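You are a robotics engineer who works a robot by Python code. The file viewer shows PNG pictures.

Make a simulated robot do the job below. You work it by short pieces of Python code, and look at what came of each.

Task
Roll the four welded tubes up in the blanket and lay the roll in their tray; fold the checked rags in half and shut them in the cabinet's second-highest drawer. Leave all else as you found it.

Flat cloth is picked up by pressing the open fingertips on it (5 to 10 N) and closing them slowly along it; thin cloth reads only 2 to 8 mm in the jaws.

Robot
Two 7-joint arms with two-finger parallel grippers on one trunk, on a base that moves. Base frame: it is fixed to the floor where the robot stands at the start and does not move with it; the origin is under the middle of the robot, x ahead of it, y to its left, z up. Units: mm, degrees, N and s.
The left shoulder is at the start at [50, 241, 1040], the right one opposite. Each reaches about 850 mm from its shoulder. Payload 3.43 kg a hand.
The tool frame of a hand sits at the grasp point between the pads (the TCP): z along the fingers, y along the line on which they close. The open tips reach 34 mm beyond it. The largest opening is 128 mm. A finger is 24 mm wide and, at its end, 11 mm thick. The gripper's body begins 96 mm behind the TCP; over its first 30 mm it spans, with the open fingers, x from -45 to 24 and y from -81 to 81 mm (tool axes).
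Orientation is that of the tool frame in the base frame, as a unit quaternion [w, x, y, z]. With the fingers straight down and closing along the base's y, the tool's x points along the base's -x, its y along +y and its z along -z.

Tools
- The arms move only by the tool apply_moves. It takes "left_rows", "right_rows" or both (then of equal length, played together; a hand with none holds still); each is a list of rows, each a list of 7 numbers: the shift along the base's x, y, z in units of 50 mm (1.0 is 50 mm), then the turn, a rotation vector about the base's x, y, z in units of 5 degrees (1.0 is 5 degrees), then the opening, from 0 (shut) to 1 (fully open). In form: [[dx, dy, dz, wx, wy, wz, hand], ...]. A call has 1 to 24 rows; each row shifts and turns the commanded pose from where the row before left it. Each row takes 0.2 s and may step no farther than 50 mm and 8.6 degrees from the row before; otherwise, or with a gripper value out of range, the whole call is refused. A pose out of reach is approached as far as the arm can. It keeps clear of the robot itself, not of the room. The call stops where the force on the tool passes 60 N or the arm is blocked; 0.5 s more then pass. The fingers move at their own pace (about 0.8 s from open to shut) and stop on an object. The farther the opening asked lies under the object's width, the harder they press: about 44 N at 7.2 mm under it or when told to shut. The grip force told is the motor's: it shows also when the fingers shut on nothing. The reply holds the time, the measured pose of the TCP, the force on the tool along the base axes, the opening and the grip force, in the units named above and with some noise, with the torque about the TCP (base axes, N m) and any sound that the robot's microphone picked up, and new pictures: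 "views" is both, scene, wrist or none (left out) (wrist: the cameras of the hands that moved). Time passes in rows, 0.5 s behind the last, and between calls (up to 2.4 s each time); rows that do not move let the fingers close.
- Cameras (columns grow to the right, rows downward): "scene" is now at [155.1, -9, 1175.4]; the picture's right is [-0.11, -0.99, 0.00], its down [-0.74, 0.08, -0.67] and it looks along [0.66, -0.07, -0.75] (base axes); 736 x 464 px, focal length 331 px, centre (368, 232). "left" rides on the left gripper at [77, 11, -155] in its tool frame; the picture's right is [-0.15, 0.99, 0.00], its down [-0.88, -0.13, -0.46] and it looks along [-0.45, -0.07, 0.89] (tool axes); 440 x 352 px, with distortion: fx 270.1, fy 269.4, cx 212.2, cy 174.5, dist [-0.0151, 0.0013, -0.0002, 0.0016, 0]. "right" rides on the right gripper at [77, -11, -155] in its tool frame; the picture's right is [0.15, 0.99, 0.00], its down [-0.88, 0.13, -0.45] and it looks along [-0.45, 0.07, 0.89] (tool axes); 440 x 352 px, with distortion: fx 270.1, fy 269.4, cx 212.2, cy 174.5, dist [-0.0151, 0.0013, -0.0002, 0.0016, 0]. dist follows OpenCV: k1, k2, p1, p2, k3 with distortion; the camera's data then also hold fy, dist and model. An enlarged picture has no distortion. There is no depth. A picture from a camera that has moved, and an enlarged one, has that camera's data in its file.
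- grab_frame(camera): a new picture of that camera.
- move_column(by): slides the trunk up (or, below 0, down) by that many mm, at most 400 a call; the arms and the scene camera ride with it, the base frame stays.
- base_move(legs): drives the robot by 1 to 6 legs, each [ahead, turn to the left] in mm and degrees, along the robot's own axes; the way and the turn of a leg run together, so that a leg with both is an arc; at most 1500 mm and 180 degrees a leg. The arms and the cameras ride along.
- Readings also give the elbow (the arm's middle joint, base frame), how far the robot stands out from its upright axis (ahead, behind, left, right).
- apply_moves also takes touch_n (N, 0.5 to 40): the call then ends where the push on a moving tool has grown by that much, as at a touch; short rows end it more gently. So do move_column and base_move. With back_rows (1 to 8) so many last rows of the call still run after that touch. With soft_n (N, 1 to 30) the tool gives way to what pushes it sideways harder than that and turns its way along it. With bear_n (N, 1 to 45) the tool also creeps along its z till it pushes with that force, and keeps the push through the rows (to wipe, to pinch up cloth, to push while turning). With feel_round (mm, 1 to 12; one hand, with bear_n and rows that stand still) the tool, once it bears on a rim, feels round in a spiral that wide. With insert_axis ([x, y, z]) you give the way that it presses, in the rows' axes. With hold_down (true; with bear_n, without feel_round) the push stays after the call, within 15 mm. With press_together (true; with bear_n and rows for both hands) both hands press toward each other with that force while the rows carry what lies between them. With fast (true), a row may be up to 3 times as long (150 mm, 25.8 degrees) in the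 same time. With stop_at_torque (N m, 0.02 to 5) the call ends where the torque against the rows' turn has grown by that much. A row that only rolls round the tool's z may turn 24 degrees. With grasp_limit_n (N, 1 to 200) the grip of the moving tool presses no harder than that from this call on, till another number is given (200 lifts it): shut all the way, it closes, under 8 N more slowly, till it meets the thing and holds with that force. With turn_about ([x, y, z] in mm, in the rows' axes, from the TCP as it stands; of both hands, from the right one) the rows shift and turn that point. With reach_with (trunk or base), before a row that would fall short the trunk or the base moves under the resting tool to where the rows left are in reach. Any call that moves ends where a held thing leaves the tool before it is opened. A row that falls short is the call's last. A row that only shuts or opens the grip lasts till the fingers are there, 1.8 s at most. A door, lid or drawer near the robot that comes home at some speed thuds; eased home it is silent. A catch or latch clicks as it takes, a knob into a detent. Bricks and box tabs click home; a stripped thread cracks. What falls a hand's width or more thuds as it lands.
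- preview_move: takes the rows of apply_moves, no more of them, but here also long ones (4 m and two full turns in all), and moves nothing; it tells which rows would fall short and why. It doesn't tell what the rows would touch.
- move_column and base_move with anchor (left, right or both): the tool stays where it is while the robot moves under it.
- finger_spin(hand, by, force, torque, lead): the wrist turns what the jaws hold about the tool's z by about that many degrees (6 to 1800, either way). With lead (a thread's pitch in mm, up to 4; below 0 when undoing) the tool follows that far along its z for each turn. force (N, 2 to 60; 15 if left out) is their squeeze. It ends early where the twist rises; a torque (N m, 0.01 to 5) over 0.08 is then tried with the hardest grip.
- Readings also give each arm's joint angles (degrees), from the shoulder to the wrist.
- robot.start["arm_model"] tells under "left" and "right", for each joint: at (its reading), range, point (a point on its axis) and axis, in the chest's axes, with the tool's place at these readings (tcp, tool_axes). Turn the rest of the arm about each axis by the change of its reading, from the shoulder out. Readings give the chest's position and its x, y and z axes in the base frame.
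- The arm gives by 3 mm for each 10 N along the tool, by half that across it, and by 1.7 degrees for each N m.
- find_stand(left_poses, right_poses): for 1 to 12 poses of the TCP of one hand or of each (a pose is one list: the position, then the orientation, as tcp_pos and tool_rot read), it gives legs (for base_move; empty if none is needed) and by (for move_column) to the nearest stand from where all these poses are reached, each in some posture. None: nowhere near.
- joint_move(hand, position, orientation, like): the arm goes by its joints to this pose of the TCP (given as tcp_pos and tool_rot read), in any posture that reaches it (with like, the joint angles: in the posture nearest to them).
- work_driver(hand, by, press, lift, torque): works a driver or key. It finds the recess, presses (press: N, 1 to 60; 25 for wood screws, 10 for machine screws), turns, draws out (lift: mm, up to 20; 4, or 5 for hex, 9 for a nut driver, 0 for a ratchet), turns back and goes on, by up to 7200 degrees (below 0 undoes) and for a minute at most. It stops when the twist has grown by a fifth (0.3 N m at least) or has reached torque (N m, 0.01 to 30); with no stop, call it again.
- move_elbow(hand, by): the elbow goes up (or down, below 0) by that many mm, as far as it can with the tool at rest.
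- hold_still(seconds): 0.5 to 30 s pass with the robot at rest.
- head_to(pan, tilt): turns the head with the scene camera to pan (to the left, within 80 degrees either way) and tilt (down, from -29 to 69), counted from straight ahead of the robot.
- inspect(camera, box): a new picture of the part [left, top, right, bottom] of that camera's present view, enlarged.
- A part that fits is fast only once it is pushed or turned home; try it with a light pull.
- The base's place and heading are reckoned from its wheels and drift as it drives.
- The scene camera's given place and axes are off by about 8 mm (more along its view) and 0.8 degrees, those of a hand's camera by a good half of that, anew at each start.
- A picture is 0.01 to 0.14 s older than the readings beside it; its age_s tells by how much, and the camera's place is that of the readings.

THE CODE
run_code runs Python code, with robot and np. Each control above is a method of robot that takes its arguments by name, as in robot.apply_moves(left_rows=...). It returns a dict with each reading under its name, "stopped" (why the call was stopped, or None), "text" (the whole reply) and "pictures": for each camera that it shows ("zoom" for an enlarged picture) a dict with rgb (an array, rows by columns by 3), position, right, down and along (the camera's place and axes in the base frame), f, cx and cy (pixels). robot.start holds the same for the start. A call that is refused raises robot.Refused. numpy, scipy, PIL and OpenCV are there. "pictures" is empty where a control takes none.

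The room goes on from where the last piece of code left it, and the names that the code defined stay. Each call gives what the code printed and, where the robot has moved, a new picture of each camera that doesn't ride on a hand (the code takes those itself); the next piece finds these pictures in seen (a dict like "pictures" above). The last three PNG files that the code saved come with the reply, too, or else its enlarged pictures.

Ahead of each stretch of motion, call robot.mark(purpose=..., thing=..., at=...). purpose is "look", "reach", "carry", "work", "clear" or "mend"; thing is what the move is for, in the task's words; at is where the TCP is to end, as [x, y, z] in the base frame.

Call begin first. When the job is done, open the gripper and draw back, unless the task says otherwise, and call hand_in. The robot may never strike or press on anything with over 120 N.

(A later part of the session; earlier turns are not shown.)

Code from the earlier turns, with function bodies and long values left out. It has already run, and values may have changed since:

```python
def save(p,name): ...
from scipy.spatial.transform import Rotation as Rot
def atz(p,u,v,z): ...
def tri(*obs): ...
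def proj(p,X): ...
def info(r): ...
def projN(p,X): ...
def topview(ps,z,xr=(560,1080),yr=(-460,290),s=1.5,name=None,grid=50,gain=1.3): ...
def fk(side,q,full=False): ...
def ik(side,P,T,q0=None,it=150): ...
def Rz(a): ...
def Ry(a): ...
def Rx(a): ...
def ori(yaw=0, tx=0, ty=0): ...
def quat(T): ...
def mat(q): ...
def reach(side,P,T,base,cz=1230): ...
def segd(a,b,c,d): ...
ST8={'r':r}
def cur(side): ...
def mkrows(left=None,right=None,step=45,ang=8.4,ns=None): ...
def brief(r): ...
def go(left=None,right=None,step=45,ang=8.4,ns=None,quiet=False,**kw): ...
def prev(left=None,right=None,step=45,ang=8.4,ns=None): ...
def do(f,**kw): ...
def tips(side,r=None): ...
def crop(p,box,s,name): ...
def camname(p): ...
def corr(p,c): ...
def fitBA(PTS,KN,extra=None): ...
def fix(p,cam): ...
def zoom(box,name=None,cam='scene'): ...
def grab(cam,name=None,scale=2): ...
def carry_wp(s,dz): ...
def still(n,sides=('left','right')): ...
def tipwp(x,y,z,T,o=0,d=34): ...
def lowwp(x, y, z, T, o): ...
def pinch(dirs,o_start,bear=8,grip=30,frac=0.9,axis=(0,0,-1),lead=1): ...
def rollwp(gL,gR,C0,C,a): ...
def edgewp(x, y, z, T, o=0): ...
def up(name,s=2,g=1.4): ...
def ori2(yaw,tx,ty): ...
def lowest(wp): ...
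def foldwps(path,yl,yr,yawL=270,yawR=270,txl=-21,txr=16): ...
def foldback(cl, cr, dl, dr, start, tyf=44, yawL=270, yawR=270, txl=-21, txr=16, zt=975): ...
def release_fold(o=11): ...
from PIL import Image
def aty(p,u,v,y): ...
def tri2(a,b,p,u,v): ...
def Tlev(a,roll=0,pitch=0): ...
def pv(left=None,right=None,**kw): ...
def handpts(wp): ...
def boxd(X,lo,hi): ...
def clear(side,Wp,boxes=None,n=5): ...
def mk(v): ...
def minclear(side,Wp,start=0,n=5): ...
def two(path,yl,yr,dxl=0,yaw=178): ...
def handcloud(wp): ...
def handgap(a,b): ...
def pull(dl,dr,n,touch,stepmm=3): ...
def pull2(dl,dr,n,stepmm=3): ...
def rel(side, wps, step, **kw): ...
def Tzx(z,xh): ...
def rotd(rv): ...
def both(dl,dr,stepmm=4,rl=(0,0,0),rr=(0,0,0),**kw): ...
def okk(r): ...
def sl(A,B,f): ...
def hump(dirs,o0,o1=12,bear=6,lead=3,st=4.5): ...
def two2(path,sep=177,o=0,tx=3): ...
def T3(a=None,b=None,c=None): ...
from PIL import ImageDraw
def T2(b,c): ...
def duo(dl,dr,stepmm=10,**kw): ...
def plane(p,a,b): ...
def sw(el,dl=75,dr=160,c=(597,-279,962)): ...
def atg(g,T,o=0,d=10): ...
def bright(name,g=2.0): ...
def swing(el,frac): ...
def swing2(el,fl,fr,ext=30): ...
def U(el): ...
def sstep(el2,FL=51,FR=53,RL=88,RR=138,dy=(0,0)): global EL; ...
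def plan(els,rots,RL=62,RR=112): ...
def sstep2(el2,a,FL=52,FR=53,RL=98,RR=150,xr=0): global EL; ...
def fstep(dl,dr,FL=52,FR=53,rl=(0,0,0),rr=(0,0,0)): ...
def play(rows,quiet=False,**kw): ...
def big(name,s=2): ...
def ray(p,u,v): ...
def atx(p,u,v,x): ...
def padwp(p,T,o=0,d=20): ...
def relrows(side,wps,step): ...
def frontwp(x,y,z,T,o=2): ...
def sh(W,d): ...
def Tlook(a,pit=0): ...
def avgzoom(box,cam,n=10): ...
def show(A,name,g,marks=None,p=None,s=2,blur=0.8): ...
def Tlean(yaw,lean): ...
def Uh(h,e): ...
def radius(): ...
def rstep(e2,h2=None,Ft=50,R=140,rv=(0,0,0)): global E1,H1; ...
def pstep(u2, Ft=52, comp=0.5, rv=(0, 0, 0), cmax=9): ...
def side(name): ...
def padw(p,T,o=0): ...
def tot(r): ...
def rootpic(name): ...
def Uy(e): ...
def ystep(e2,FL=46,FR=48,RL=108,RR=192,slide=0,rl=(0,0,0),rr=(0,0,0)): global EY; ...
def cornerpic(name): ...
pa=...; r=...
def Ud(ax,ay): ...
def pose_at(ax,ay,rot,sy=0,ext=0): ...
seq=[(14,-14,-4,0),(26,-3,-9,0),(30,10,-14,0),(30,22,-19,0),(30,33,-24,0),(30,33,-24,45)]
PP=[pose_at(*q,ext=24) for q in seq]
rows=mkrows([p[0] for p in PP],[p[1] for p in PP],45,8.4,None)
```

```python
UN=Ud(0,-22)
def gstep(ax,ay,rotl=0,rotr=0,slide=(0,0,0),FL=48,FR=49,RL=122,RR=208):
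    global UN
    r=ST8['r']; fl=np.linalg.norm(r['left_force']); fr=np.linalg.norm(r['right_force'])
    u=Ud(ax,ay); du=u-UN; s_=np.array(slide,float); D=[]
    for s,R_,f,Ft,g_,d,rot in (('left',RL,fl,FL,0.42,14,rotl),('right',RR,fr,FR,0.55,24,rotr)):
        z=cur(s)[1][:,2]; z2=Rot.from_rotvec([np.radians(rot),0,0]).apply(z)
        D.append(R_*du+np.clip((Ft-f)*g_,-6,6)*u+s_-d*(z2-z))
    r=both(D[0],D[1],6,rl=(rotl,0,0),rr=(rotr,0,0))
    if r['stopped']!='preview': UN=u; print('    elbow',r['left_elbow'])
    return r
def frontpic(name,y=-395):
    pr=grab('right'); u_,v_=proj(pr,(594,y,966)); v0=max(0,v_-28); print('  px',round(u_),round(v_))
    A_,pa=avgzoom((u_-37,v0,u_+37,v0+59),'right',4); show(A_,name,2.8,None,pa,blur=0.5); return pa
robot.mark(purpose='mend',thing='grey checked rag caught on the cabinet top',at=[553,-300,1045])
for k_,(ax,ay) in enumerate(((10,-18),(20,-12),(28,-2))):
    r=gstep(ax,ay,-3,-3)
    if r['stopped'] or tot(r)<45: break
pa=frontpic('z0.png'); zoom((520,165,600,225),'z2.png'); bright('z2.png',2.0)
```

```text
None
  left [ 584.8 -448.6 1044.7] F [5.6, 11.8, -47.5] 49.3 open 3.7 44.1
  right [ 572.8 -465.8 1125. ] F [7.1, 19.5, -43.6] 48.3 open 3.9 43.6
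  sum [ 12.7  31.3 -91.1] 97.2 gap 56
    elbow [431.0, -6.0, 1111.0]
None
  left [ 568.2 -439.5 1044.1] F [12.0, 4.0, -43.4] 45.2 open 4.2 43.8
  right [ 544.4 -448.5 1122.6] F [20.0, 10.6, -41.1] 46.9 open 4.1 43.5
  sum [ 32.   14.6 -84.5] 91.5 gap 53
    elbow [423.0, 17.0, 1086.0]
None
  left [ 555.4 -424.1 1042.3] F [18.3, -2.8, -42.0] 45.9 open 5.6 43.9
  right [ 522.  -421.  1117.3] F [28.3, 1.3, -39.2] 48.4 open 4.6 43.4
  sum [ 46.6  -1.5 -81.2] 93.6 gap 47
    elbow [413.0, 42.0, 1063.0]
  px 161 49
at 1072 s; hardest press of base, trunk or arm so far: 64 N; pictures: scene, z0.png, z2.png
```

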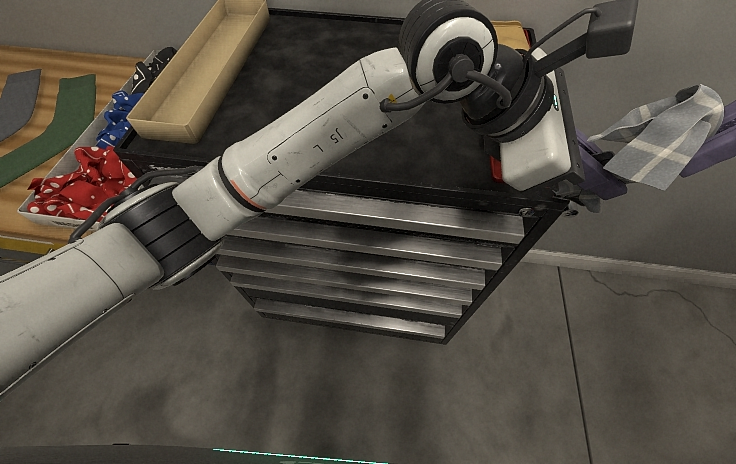

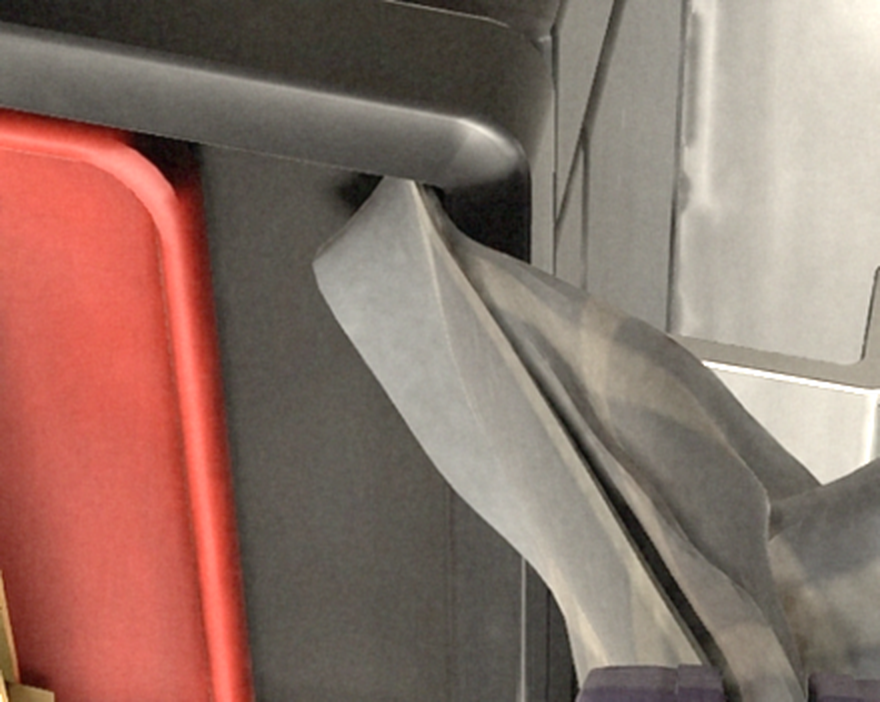

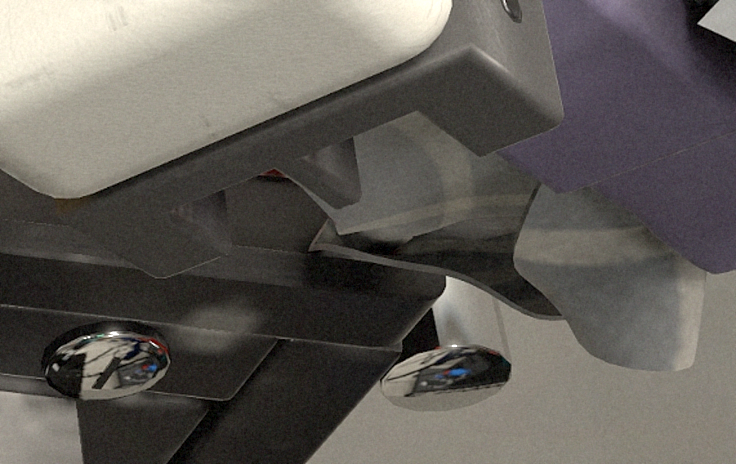

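```python
for k_,(ax,ay) in enumerate(((31,9),(32,19),(32,28))):
    r=gstep(ax,ay,-4,-5,FL=50,FR=51)
    if r['stopped'] or tot(r)<45: break
    if k_>0: pa=frontpic('z%d.png'%k_)
grab('scene','s0.png',1)
```

```text
None
  left [ 526.5 -406.2 1074.3] F [-5.8, 3.7, 1.4] 7.0 open 3.9 44.3
  right [ 494.2 -384.9 1131. ] F [3.6, -1.5, -0.5] 3.9 open 4.1 43.7
  sum [-2.2  2.2  0.9] 3.2 gap 28
    elbow [402.0, 65.0, 1046.0]
at 1073 s; hardest press of base, trunk or arm so far: 64 N; pictures: scene, s0.png
```

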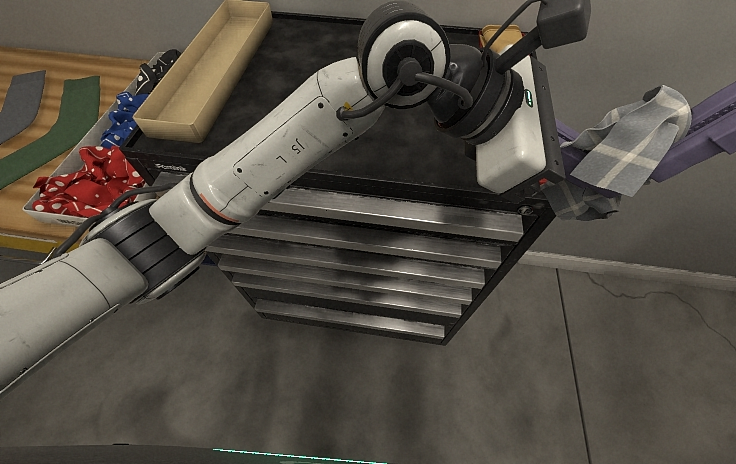

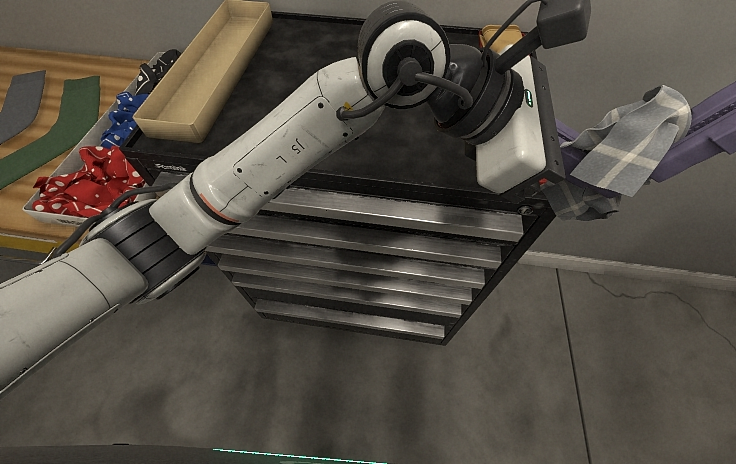

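```python
print(ST8['r']['text'][-500:])
grab('right','r0.png'); bright('r0.png',1.6); grab('left','l0.png'); bright('l0.png',1.2); zoom((510,70,720,240),'z2.png'); bright('z2.png',1.6)
```

```text
249.0]
left joints allow a turn about the tool's z of: [150.0, -150.0]
right joints allow a turn about the tool's z of: [210.0, -140.0]
trunk travel left (down, up): [-401.0, 0.0]
robot x, y, heading: [113.8, -182.4, 2.9]
stands out: [470.0, 280.0, 300.0, 590.0]
chest position: [114.5, -183.1, 1230.8]
chest axes: [[0.9987, 0.0514, 0.0001], [-0.0514, 0.9987, 0.0], [-0.0001, 0.0, 1.0]]
head pan, tilt: [3.9, 57.9]
hardest press of base, trunk or arm so far: 64 N
stops so far: 7, the hardest at 62 N
at 1073 s; hardest press of base, trunk or arm so far: 64 N; pictures: r0.png, l0.png, z2.png
```

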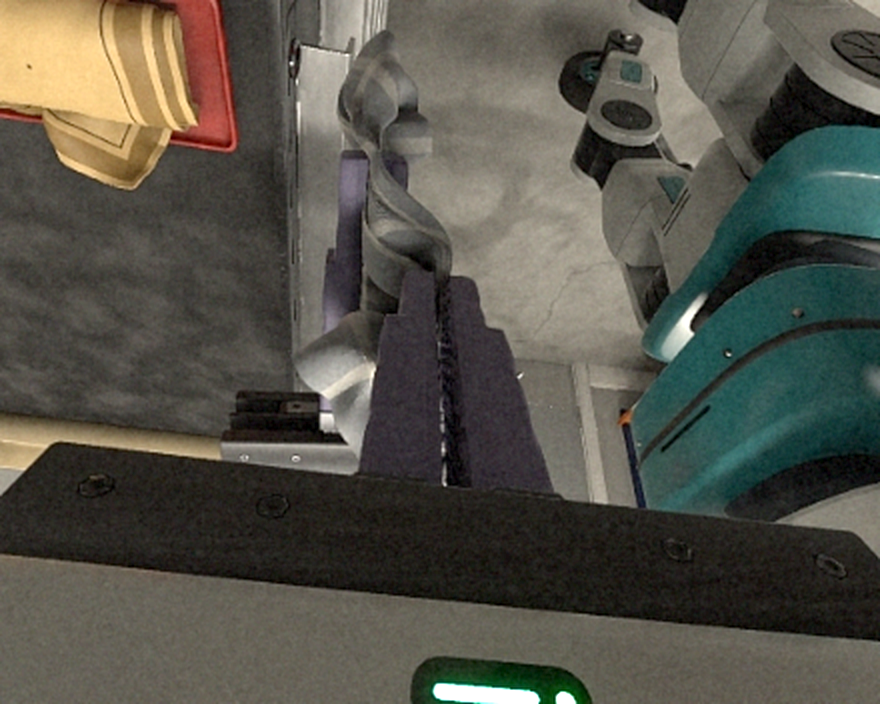

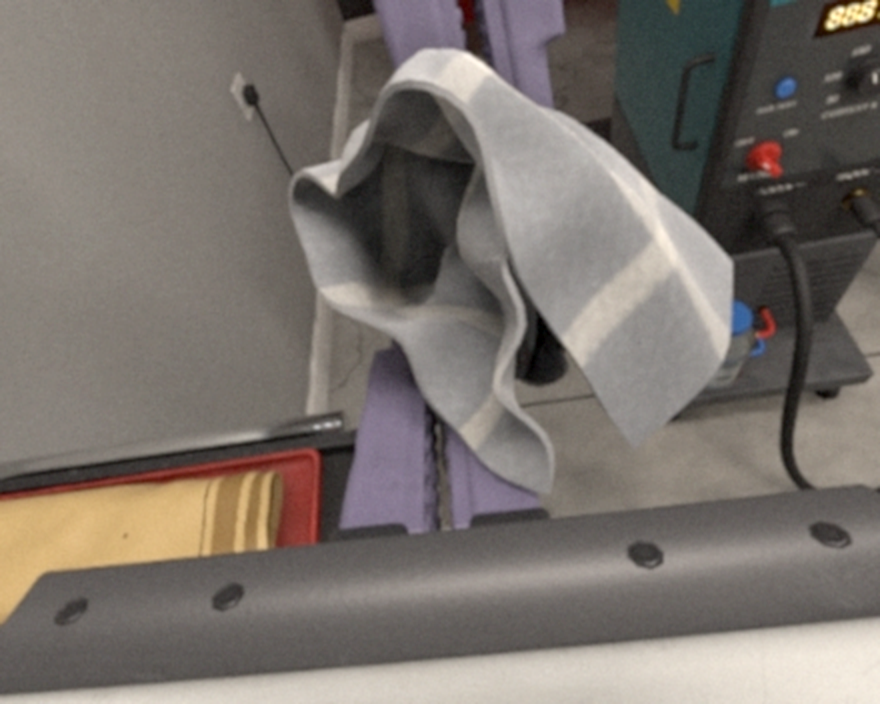

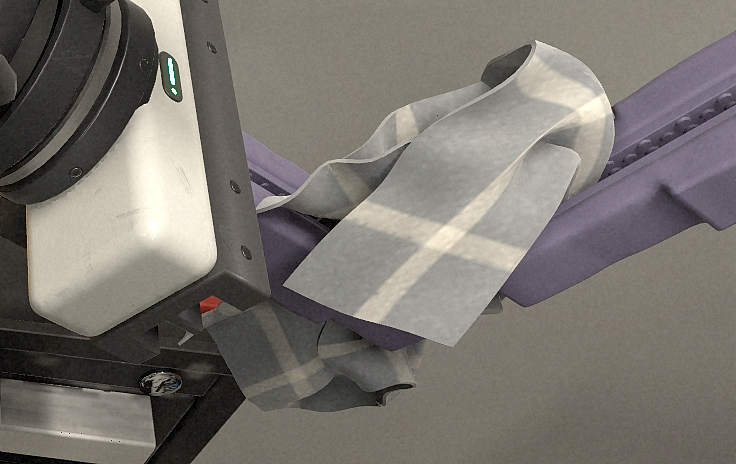

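```python
PL,TL_,_=cur('left'); PR,TR_,_=cur('right')
TRc=ori2(90,45,5); TLc=ori2(90,-70,5)
L1=[(PL+[0,2,1],TL_,40),(PL-75*TL_[:,2]+[0,10,0],TL_,44),(np.array([560,-150,1160.]),sl(TL_,TLc,0.6),50),(np.array([630,10,1175.]),TLc,50)]
R1=[(PR,TR_,0),(PR+[0,0,10],TR_,0),(np.array([570,-340,1225.]),sl(TR_,TRc,0.6),0),(np.array([675,-205,1205.]),TRc,0)]
print([handgap(a,b) for a,b in zip(L1,R1)]); clear('left',L1)
rows=mkrows(L1,R1,[20,28,40,40],8.4,[2,0,0,0])
t=robot.preview_move(left_rows=rows['left'],right_rows=rows['right'])['text']; print(len(rows['left']),t[:200])
```

```text
[28, 46, 132, 147]
[ 527. -404. 1075.] {}
[ 523. -330. 1109.] {}
[ 561. -181. 1147.] {}
[ 631.  -22. 1163.] {}
14 every row is in reach
at 1073 s; hardest press of base, trunk or arm so far: 64 N; pictures: scene
```

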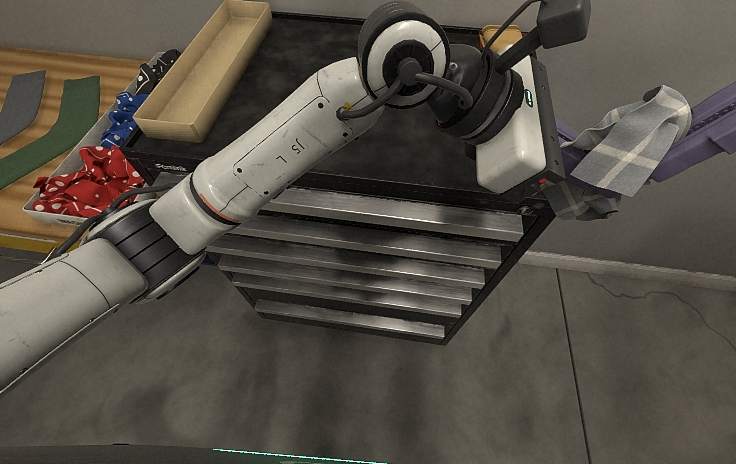

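```python
robot.mark(purpose='carry',thing='grey checked rag',at=[675,-205,1205])
r=play(rows,True); print(r['stopped'],r['left_elbow'],r['right_elbow'],r['right_opening'],r['right_grasp_force'],r['right_force'])
r=robot.head_to(pan=3.9,tilt=40); ST8['r']=r
pl=grab('left','l0.png'); pr=grab('right','r0.png'); bright('r0.png',1.4)
ps=grab('scene'); u_,v_=proj(ps,(675,-175,1130)); print(u_,v_)
pz=zoom((u_-110,v_-85,u_+110,v_+85),'z2.png'); bright('z2.png',1.3)
```

```text
None [363.0, 246.0, 1097.0] [455.0, -558.0, 1258.0] 3.7 43.2 [-2.2, 0.7, -0.6]
405.0085866122958 186.30728811978
at 1079 s; hardest press of base, trunk or arm so far: 64 N; pictures: scene, l0.png, r0.png, z2.png
```

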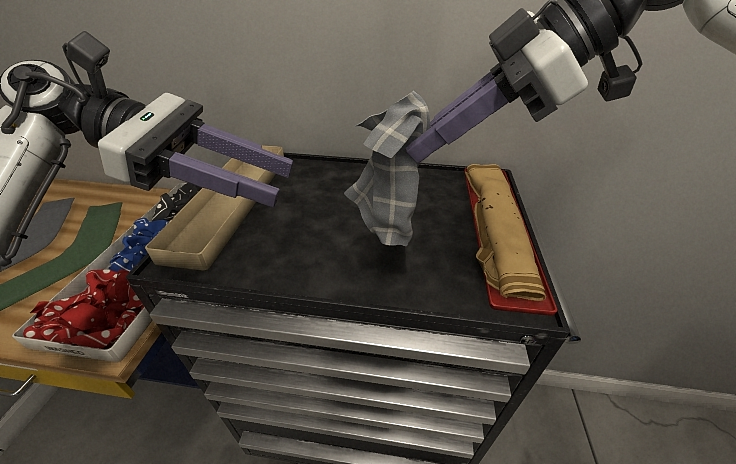

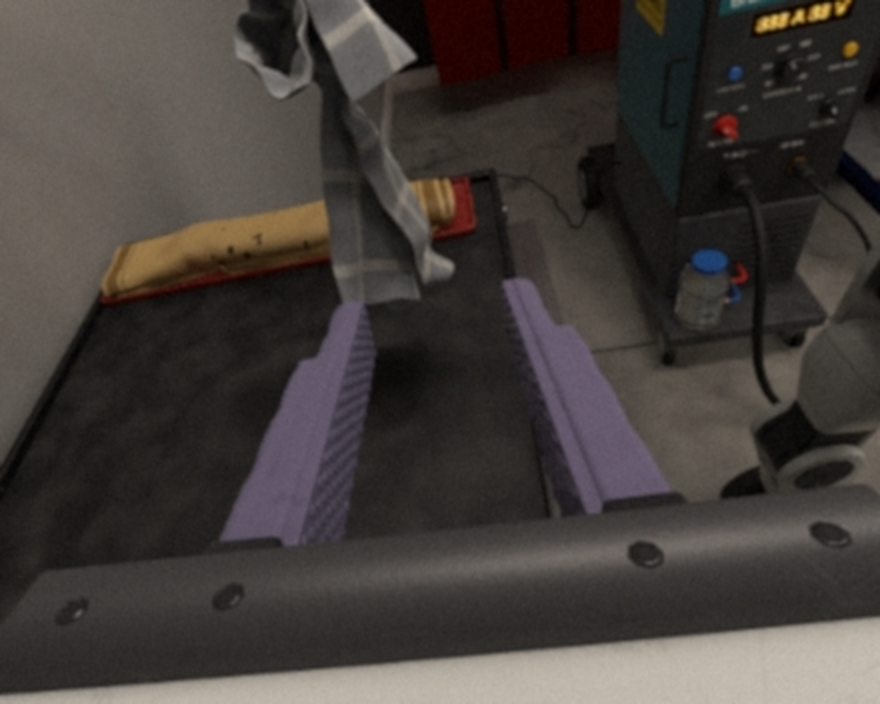

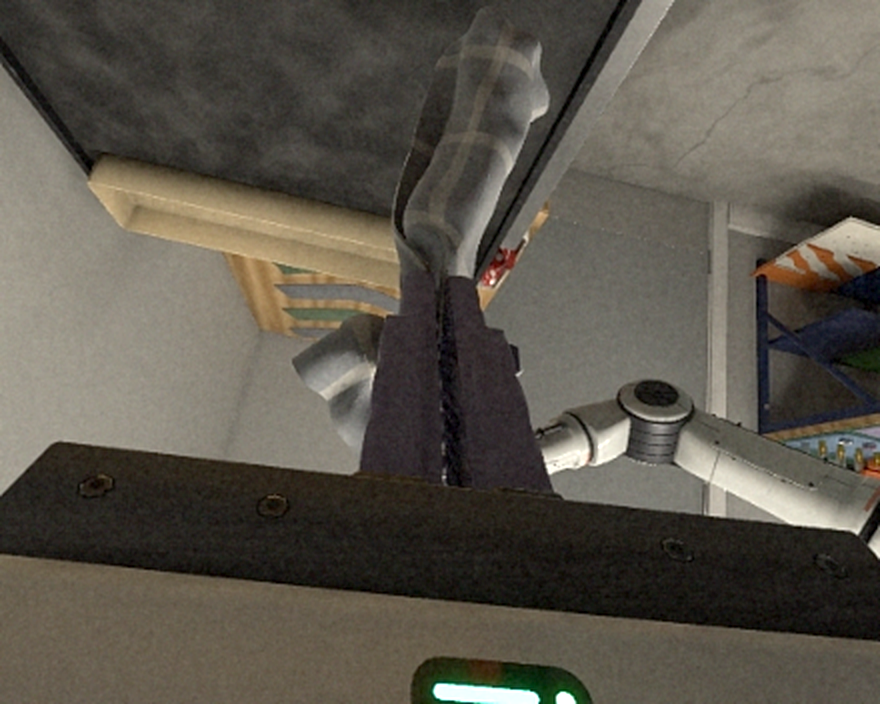

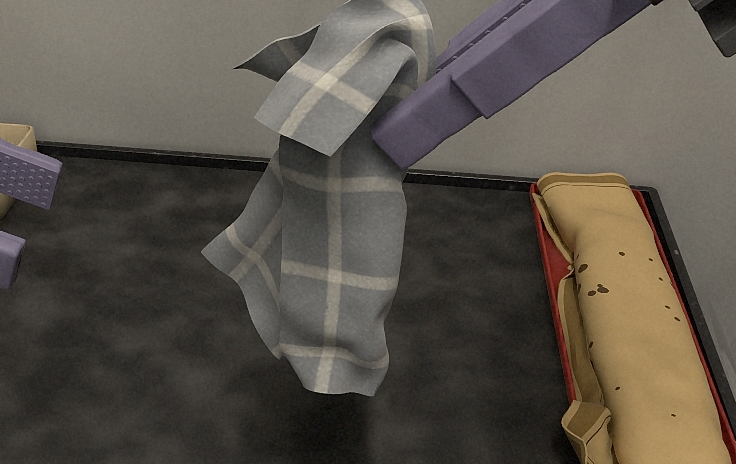

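```python
pzl=zoom((140,70,260,166),'z0.png','left'); bright('z0.png',1.5); big('z0.png')
pz=zoom((330,80,440,255),'z1.png'); bright('z1.png',1.4); big('z1.png')
print(Image.open('z1.png').size)
```

```text
(1472, 928)
at 1079 s; hardest press of base, trunk or arm so far: 64 N; pictures: z0.png, z1.png
```

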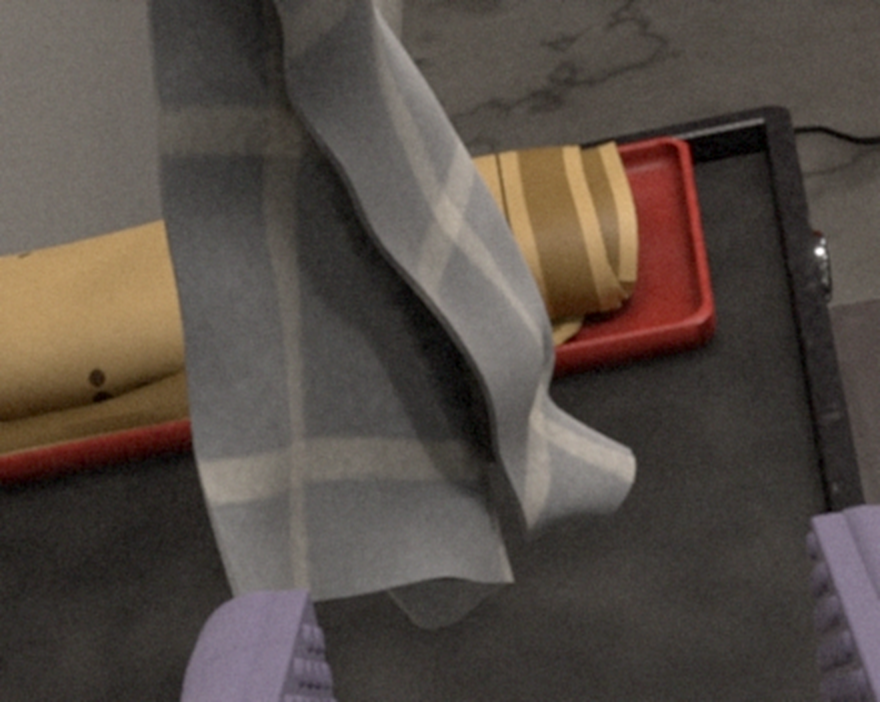

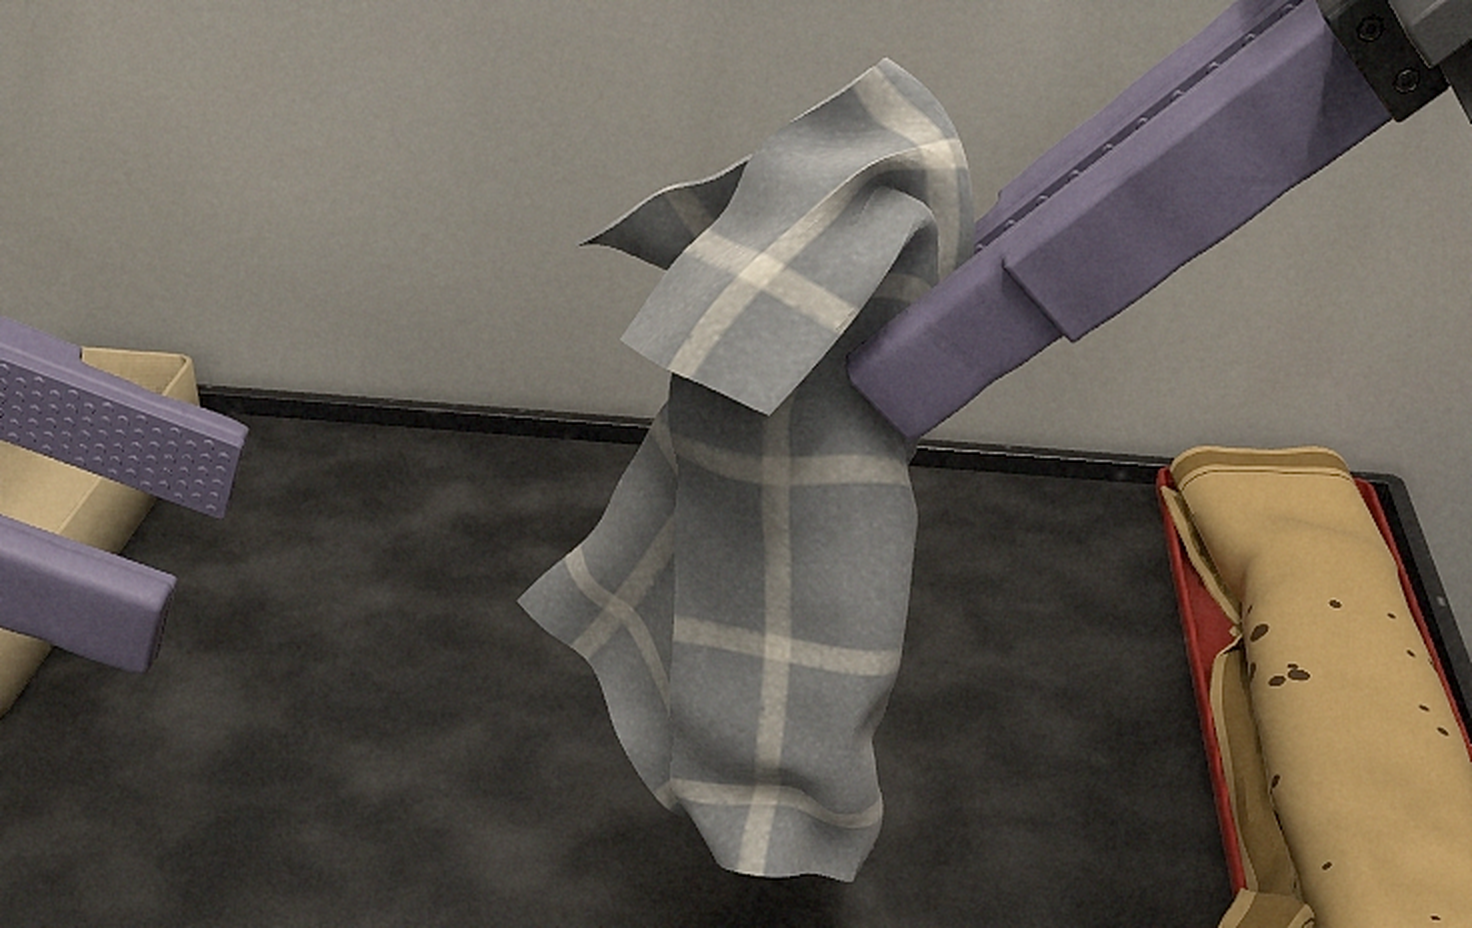

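```python
def T_(a,b,pa_=None,pb_=None): 
    X,e=tri((pa_ or pz,a[0]/2,a[1]/2),(pb_ or pzl,b[0]/2,b[1]/2)); return X,e
pts=dict(Ca=T_((518,601),(232,601)),cross=T_((620,608),(293,468)),side=T_((573,555),(205,478)),bot=T_((583,653),(303,596)))
for k,v in pts.items(): print(k,v[0].round(1),v[1])
M=np.array([v[0] for v in pts.values()]); u_,s_,vt=np.linalg.svd(M-M.mean(0)); print('normal',vt[2].round(2),s_.round(1))
print(cur('left')[0],cur('right')[0])
```

```text
Ca [ 711.9  -98.5 1080.7] [18.4, 18.4]
cross [ 701.9 -129.9 1084.6] [18.2, 18.2]
side [ 720.2 -120.  1087.8] [25.9, 25.9]
bot [ 699.4 -113.3 1073.4] [11.0, 11.0]
normal [ 0.48 -0.25 -0.84] [23.6 18.5  3.7]
[ 635.6    9.4 1157.7] [ 672.3 -204.1 1204.5]
at 1079 s; hardest press of base, trunk or arm so far: 64 N; pictures: none, as the robot has not moved
```

```python
def epi(pA,uv,pB,name,scale=2,rng=(330,560),col=('red','lime','cyan','yellow','magenta')):
    im=Image.open(name).convert('RGB'); d=ImageDraw.Draw(im)
    for k,(u,v) in enumerate(uv):
        o,dd=ray(pA,u,v); dd=dd/np.linalg.norm(dd)
        for s in range(rng[0],rng[1],10):
            q=proj(pB,o+dd*s)*scale; rr=4 if s%50==0 else 1.5; d.ellipse([q[0]-rr,q[1]-rr,q[0]+rr,q[1]+rr],outline=col[k%5])
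    im.save(name)
pl=grab('left','l0.png'); bright('l0.png',1.3)
epi(pz,[(518/2,601/2),(620/2,608/2),(580/2,244/2),(622/2,340/2),(768/2,414/2)],pl,'l0.png',rng=(350,650))
for s in ('left','right'):
    F,H=handpts(cur(s)); print(s,[tuple((proj(pz,f)*2).round()) for f in F if abs((f-cur(s)[0])@cur(s)[1][:,2]-34)<0.1])
print('tray corner in left cam',proj(pl,(616,-318,972))*2,proj(pl,(616,-410,972))*2)
```

```text
left [(np.float64(219.0), np.float64(523.0)), (np.float64(231.0), np.float64(498.0)), (np.float64(158.0), np.float64(652.0)), (np.float64(143.0), np.float64(682.0)), (np.float64(237.0), np.float64(449.0)), (np.float64(249.0), np.float64(424.0)), (np.float64(175.0), np.float64(576.0)), (np.float64(160.0), np.float64(607.0))]
right [(np.float64(848.0), np.float64(344.0)), (np.float64(849.0), np.float64(321.0)), (np.float64(847.0), np.float64(353.0)), (np.float64(846.0), np.float64(378.0)), (np.float64(914.0), np.float64(413.0)), (np.float64(914.0), np.float64(388.0)), (np.float64(914.0), np.float64(421.0)), (np.float64(913.0), np.float64(447.0))]
tray corner in left cam [476.13  224.246] [467.236 174.964]
at 1079 s; hardest press of base, trunk or arm so far: 64 N; pictures: l0.png
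```

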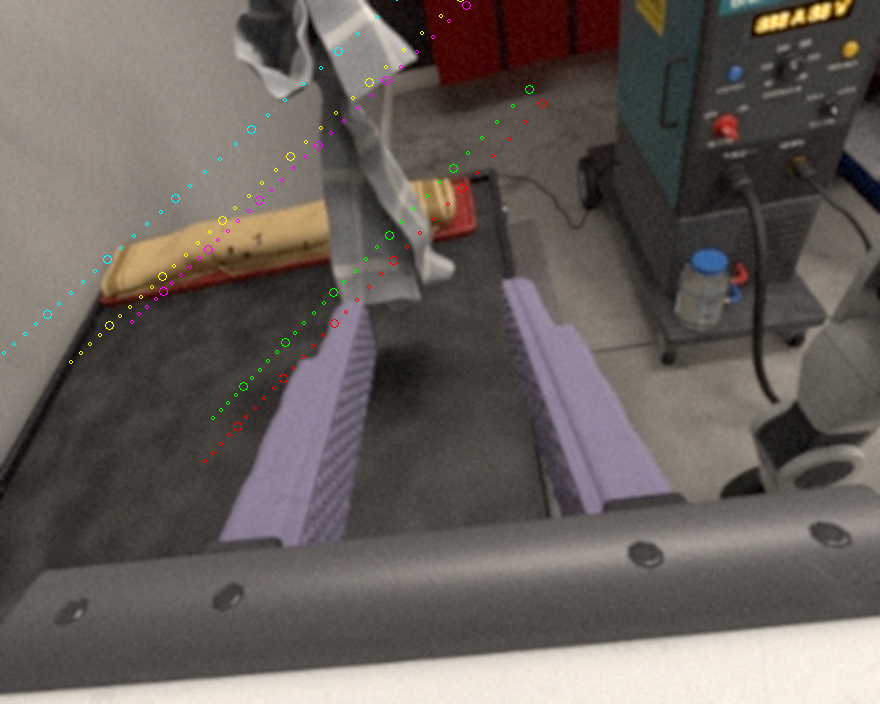

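```python
def ray(p,u,v):
    x=(u-p['cx'])/p['f']; y=(v-p['cy'])/p.get('fy',p['f'])
    if p.get('dist') is not None and len(p.get('dist',[]))>0:
        r2=x*x+y*y; k=1+p['dist'][0]*r2+p['dist'][1]*r2*r2; x/=k; y/=k
    d=np.array(p['along'])+np.array(p['right'])*x+np.array(p['down'])*y
    return np.array(p['position'],float),d/np.linalg.norm(d)
pts=dict(Ca=T_((518,601),(237,606)),cross=T_((620,608),(293,468)),side=T_((573,555),(205,478)),bot=T_((583,653),(303,596)))
for k,v in pts.items(): print(k,v[0].round(1),v[1])
M=np.array([v[0] for v in pts.values()]); u_,s_,vt=np.linalg.svd(M-M.mean(0)); print('normal',vt[2].round(2),s_.round(1))
```

```text
Ca [ 692.9  -88.5 1101. ] [1.5, 1.5]
cross [ 685.8 -116.9 1103.9] [0.3, 0.3]
side [ 694.8 -103.3 1114.9] [0.6, 0.6]
bot [ 689.  -106.2 1086.3] [0.1, 0.1]
normal [-0.96  0.24  0.16] [21.3 20.2  3.2]
at 1079 s; hardest press of base, trunk or arm so far: 64 N; pictures: none, as the robot has not moved
```

```python
TC=Rz(-9)@ori2(90,-78,5); print(TC.round(2))
Ca=pts['Ca'][0]; tipg=Ca+26*TC[:,2]+[-1.5,0,4]
pre=tipwp(*(tipg-48*TC[:,2]),TC,34); Wg=tipwp(*tipg,TC,34)
print(tipg,handgap(Wg,cur('right')),robot.preview_move(left_rows=mkrows([pre,Wg],None,45,8.4,None)['left'])['text'][:150])
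robot.mark(purpose='reach',thing='grey checked rag, first corner',at=[float(x) for x in Wg[0]])
r=go(left=[pre],step=25,quiet=True); print(r['stopped'],cur('left')[0]+34*cur('left')[1][:,2])
pzl=zoom((160,90,280,186),'z0.png','left'); bright('z0.png',1.5); big('z0.png')
pz=zoom((310,150,410,230),'z1.png'); bright('z1.png',1.4)
```

```text
[[-0.12 -0.98 -0.14]
 [-0.19  0.16 -0.97]
 [ 0.97 -0.09 -0.21]]
[ 687.859 -113.723 1099.59 ] 92 every row is in reach
None [ 694.22   -67.715 1109.948]
at 1081 s; hardest press of base, trunk or arm so far: 64 N; pictures: scene, z0.png, z1.png
```

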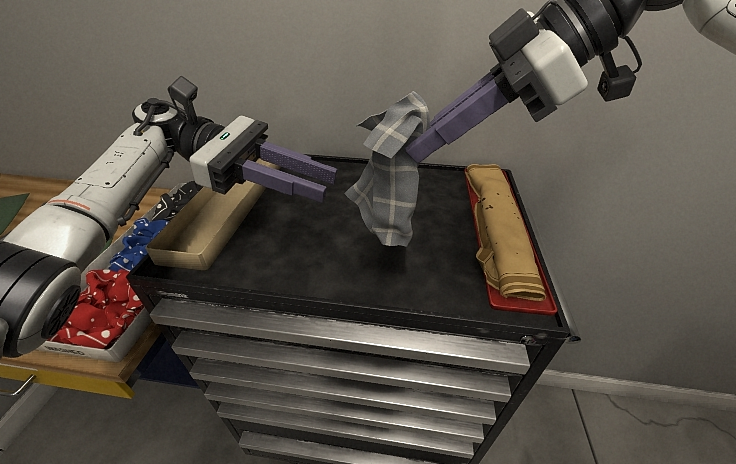

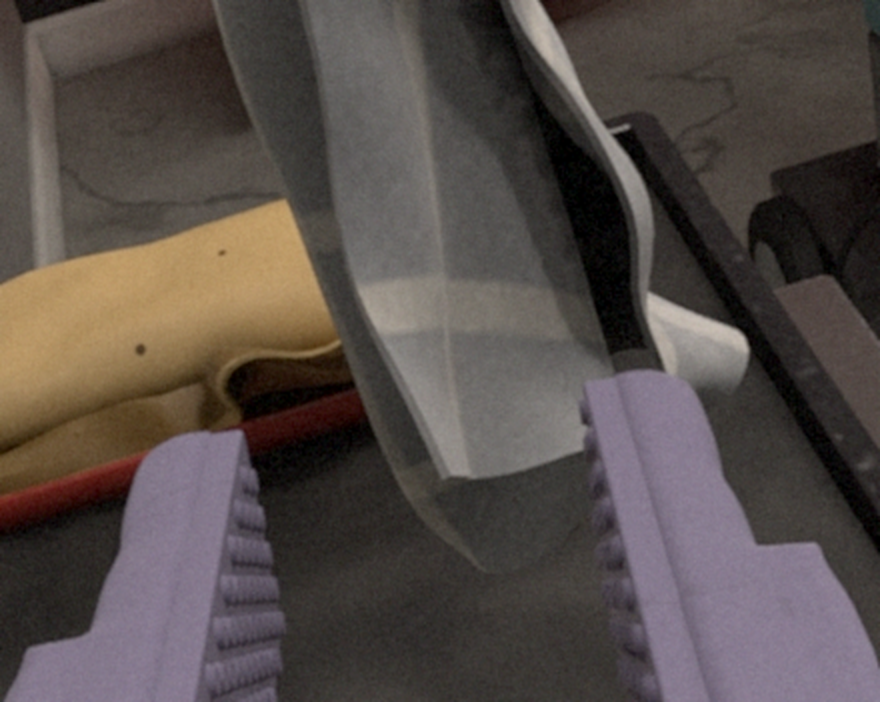

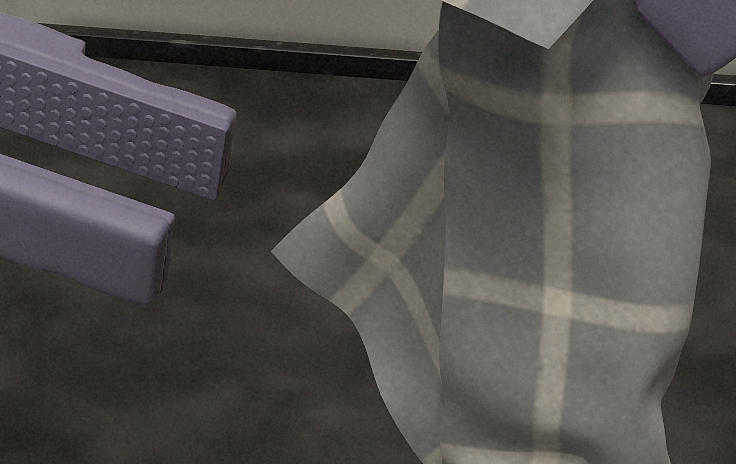

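```python
X,e=tri((pz,271,251),(pzl,443/2,477/2)); print(X.round(1),e)
P,T,o=cur('left'); print('corner in tool frame',((X-P)@T).round(1))
tipg=X+27*TC[:,2]+[-1,0,2]
r=go(left=[tipwp(*tipg,TC,30)],step=16,quiet=True)
r=play({'left':[[0,0,0,0,0,0,16/128],[0,0,0,0,0,0,0],[0,0,0,0,0,0,0]]},True)
print(r['stopped'],r['left_opening'],r['left_grasp_force'],r['left_force'])
pz=zoom((310,150,410,230),'z1.png'); bright('z1.png',1.4); grab('left','l0.png')
```

```text
[ 692.2  -86.8 1099.6] [0.3, 0.3]
corner in tool frame [-6.2 -0.1 54.9]
None 1.9 43.8 [-2.4, 1.3, 2.2]
at 1084 s; hardest press of base, trunk or arm so far: 64 N; pictures: scene, z1.png, l0.png
```

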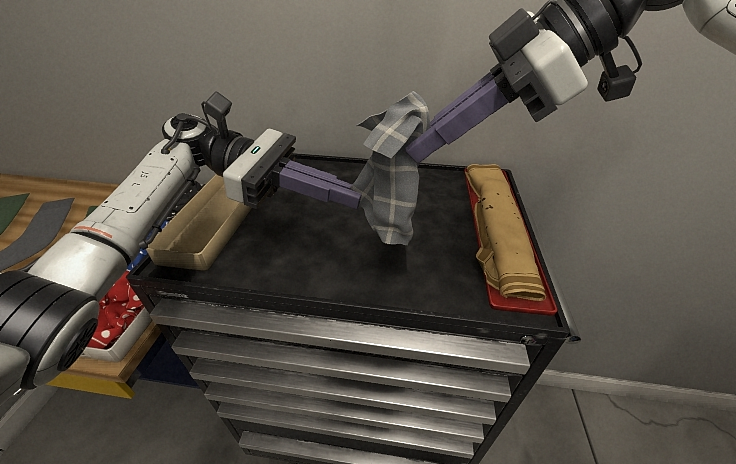

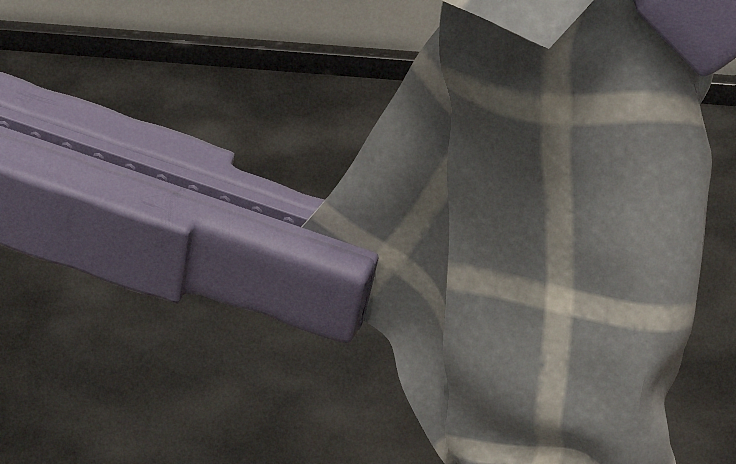

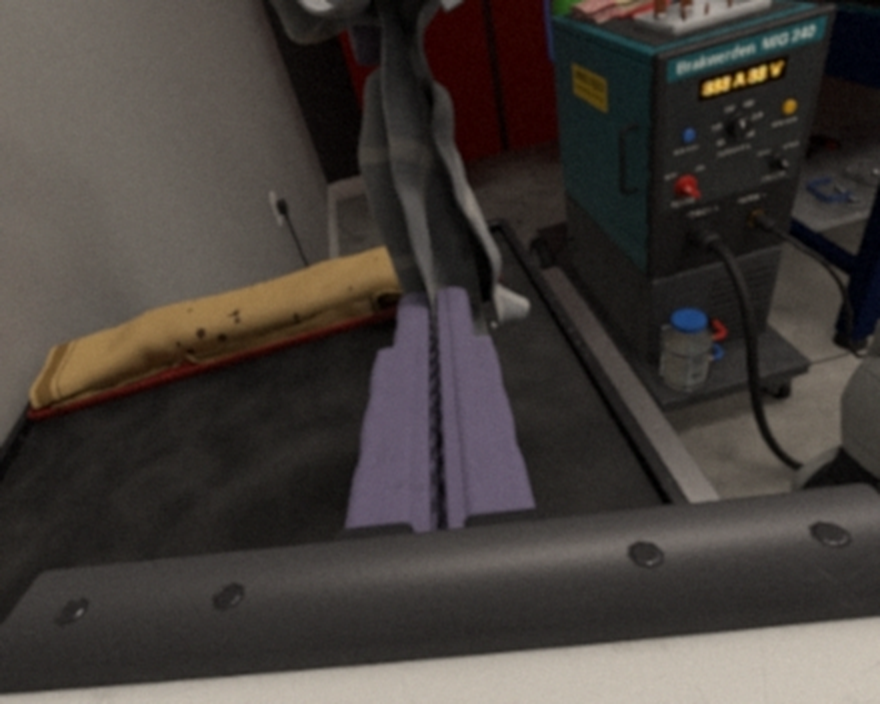

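```python
PL,TL_,_=cur('left'); PR,TR_,_=cur('right')
TLh=ori2(90,-48,8); TRn=ori2(90,78,5)
L1=[(PL+[0,0,3],TL_,0),(PL+[0,22,35],sl(TL_,TLh,0.2),0),tipwp(670,-40,1220,sl(TL_,TLh,0.7),0),tipwp(665,-50,1305,TLh,0)]
R1=[(PR,TR_,50),(PR-65*TR_[:,2],TR_,55),(np.array([665,-300,1170.]),sl(TR_,TRn,0.6),45),(np.array([660,-270,1110.]),TRn,40)]
print([handgap(a,b) for a,b in zip(L1,R1)]); clear('right',R1)
rows=mkrows(L1,R1,[20,25,35,30],8.4,[3,0,0,0])
t=robot.preview_move(left_rows=rows['left'],right_rows=rows['right'])['text']; print(len(rows['left']),t[:200])
if 'every row' in t:
    robot.mark(purpose='carry',thing='grey checked rag',at=[float(x) for x in L1[-1][0]])
    r=play(rows,True); print(r['stopped'],r['left_elbow'],r['right_elbow'],r['left_opening'],r['left_grasp_force'],r['right_joint angles'])
    r=robot.hold_still(seconds=1); ST8['r']=r
pr=grab('right','r0.png'); bright('r0.png',1.4); pl=grab('left','l0.png')
ps=grab('scene'); u_,v_=proj(ps,(665,-50,1130)); print(u_,v_)
pz=zoom((u_-150,v_-140,u_+150,v_+110),'z2.png'); bright('z2.png',1.3); big('z2.png')
```

```text
[93, 155, 226, 263]
[ 674. -180. 1180.] {}
[ 671. -226. 1226.] {}
[ 666. -269. 1156.] {}
[ 661. -237. 1103.] {'cab': (119, 58), 'tray': (130, 56), 'roll': (93, 24)}
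14 every row is in reach
None [429.0, 195.0, 1273.0] [385.0, -628.0, 1130.0] 1.9 44.5 [60.0, 47.5, -56.1, 80.7, 141.4, -62.6, -80.7]
311.9566761117198 184.6439460788398
at 1092 s; hardest press of base, trunk or arm so far: 64 N; pictures: scene, r0.png, l0.png, z2.png
```

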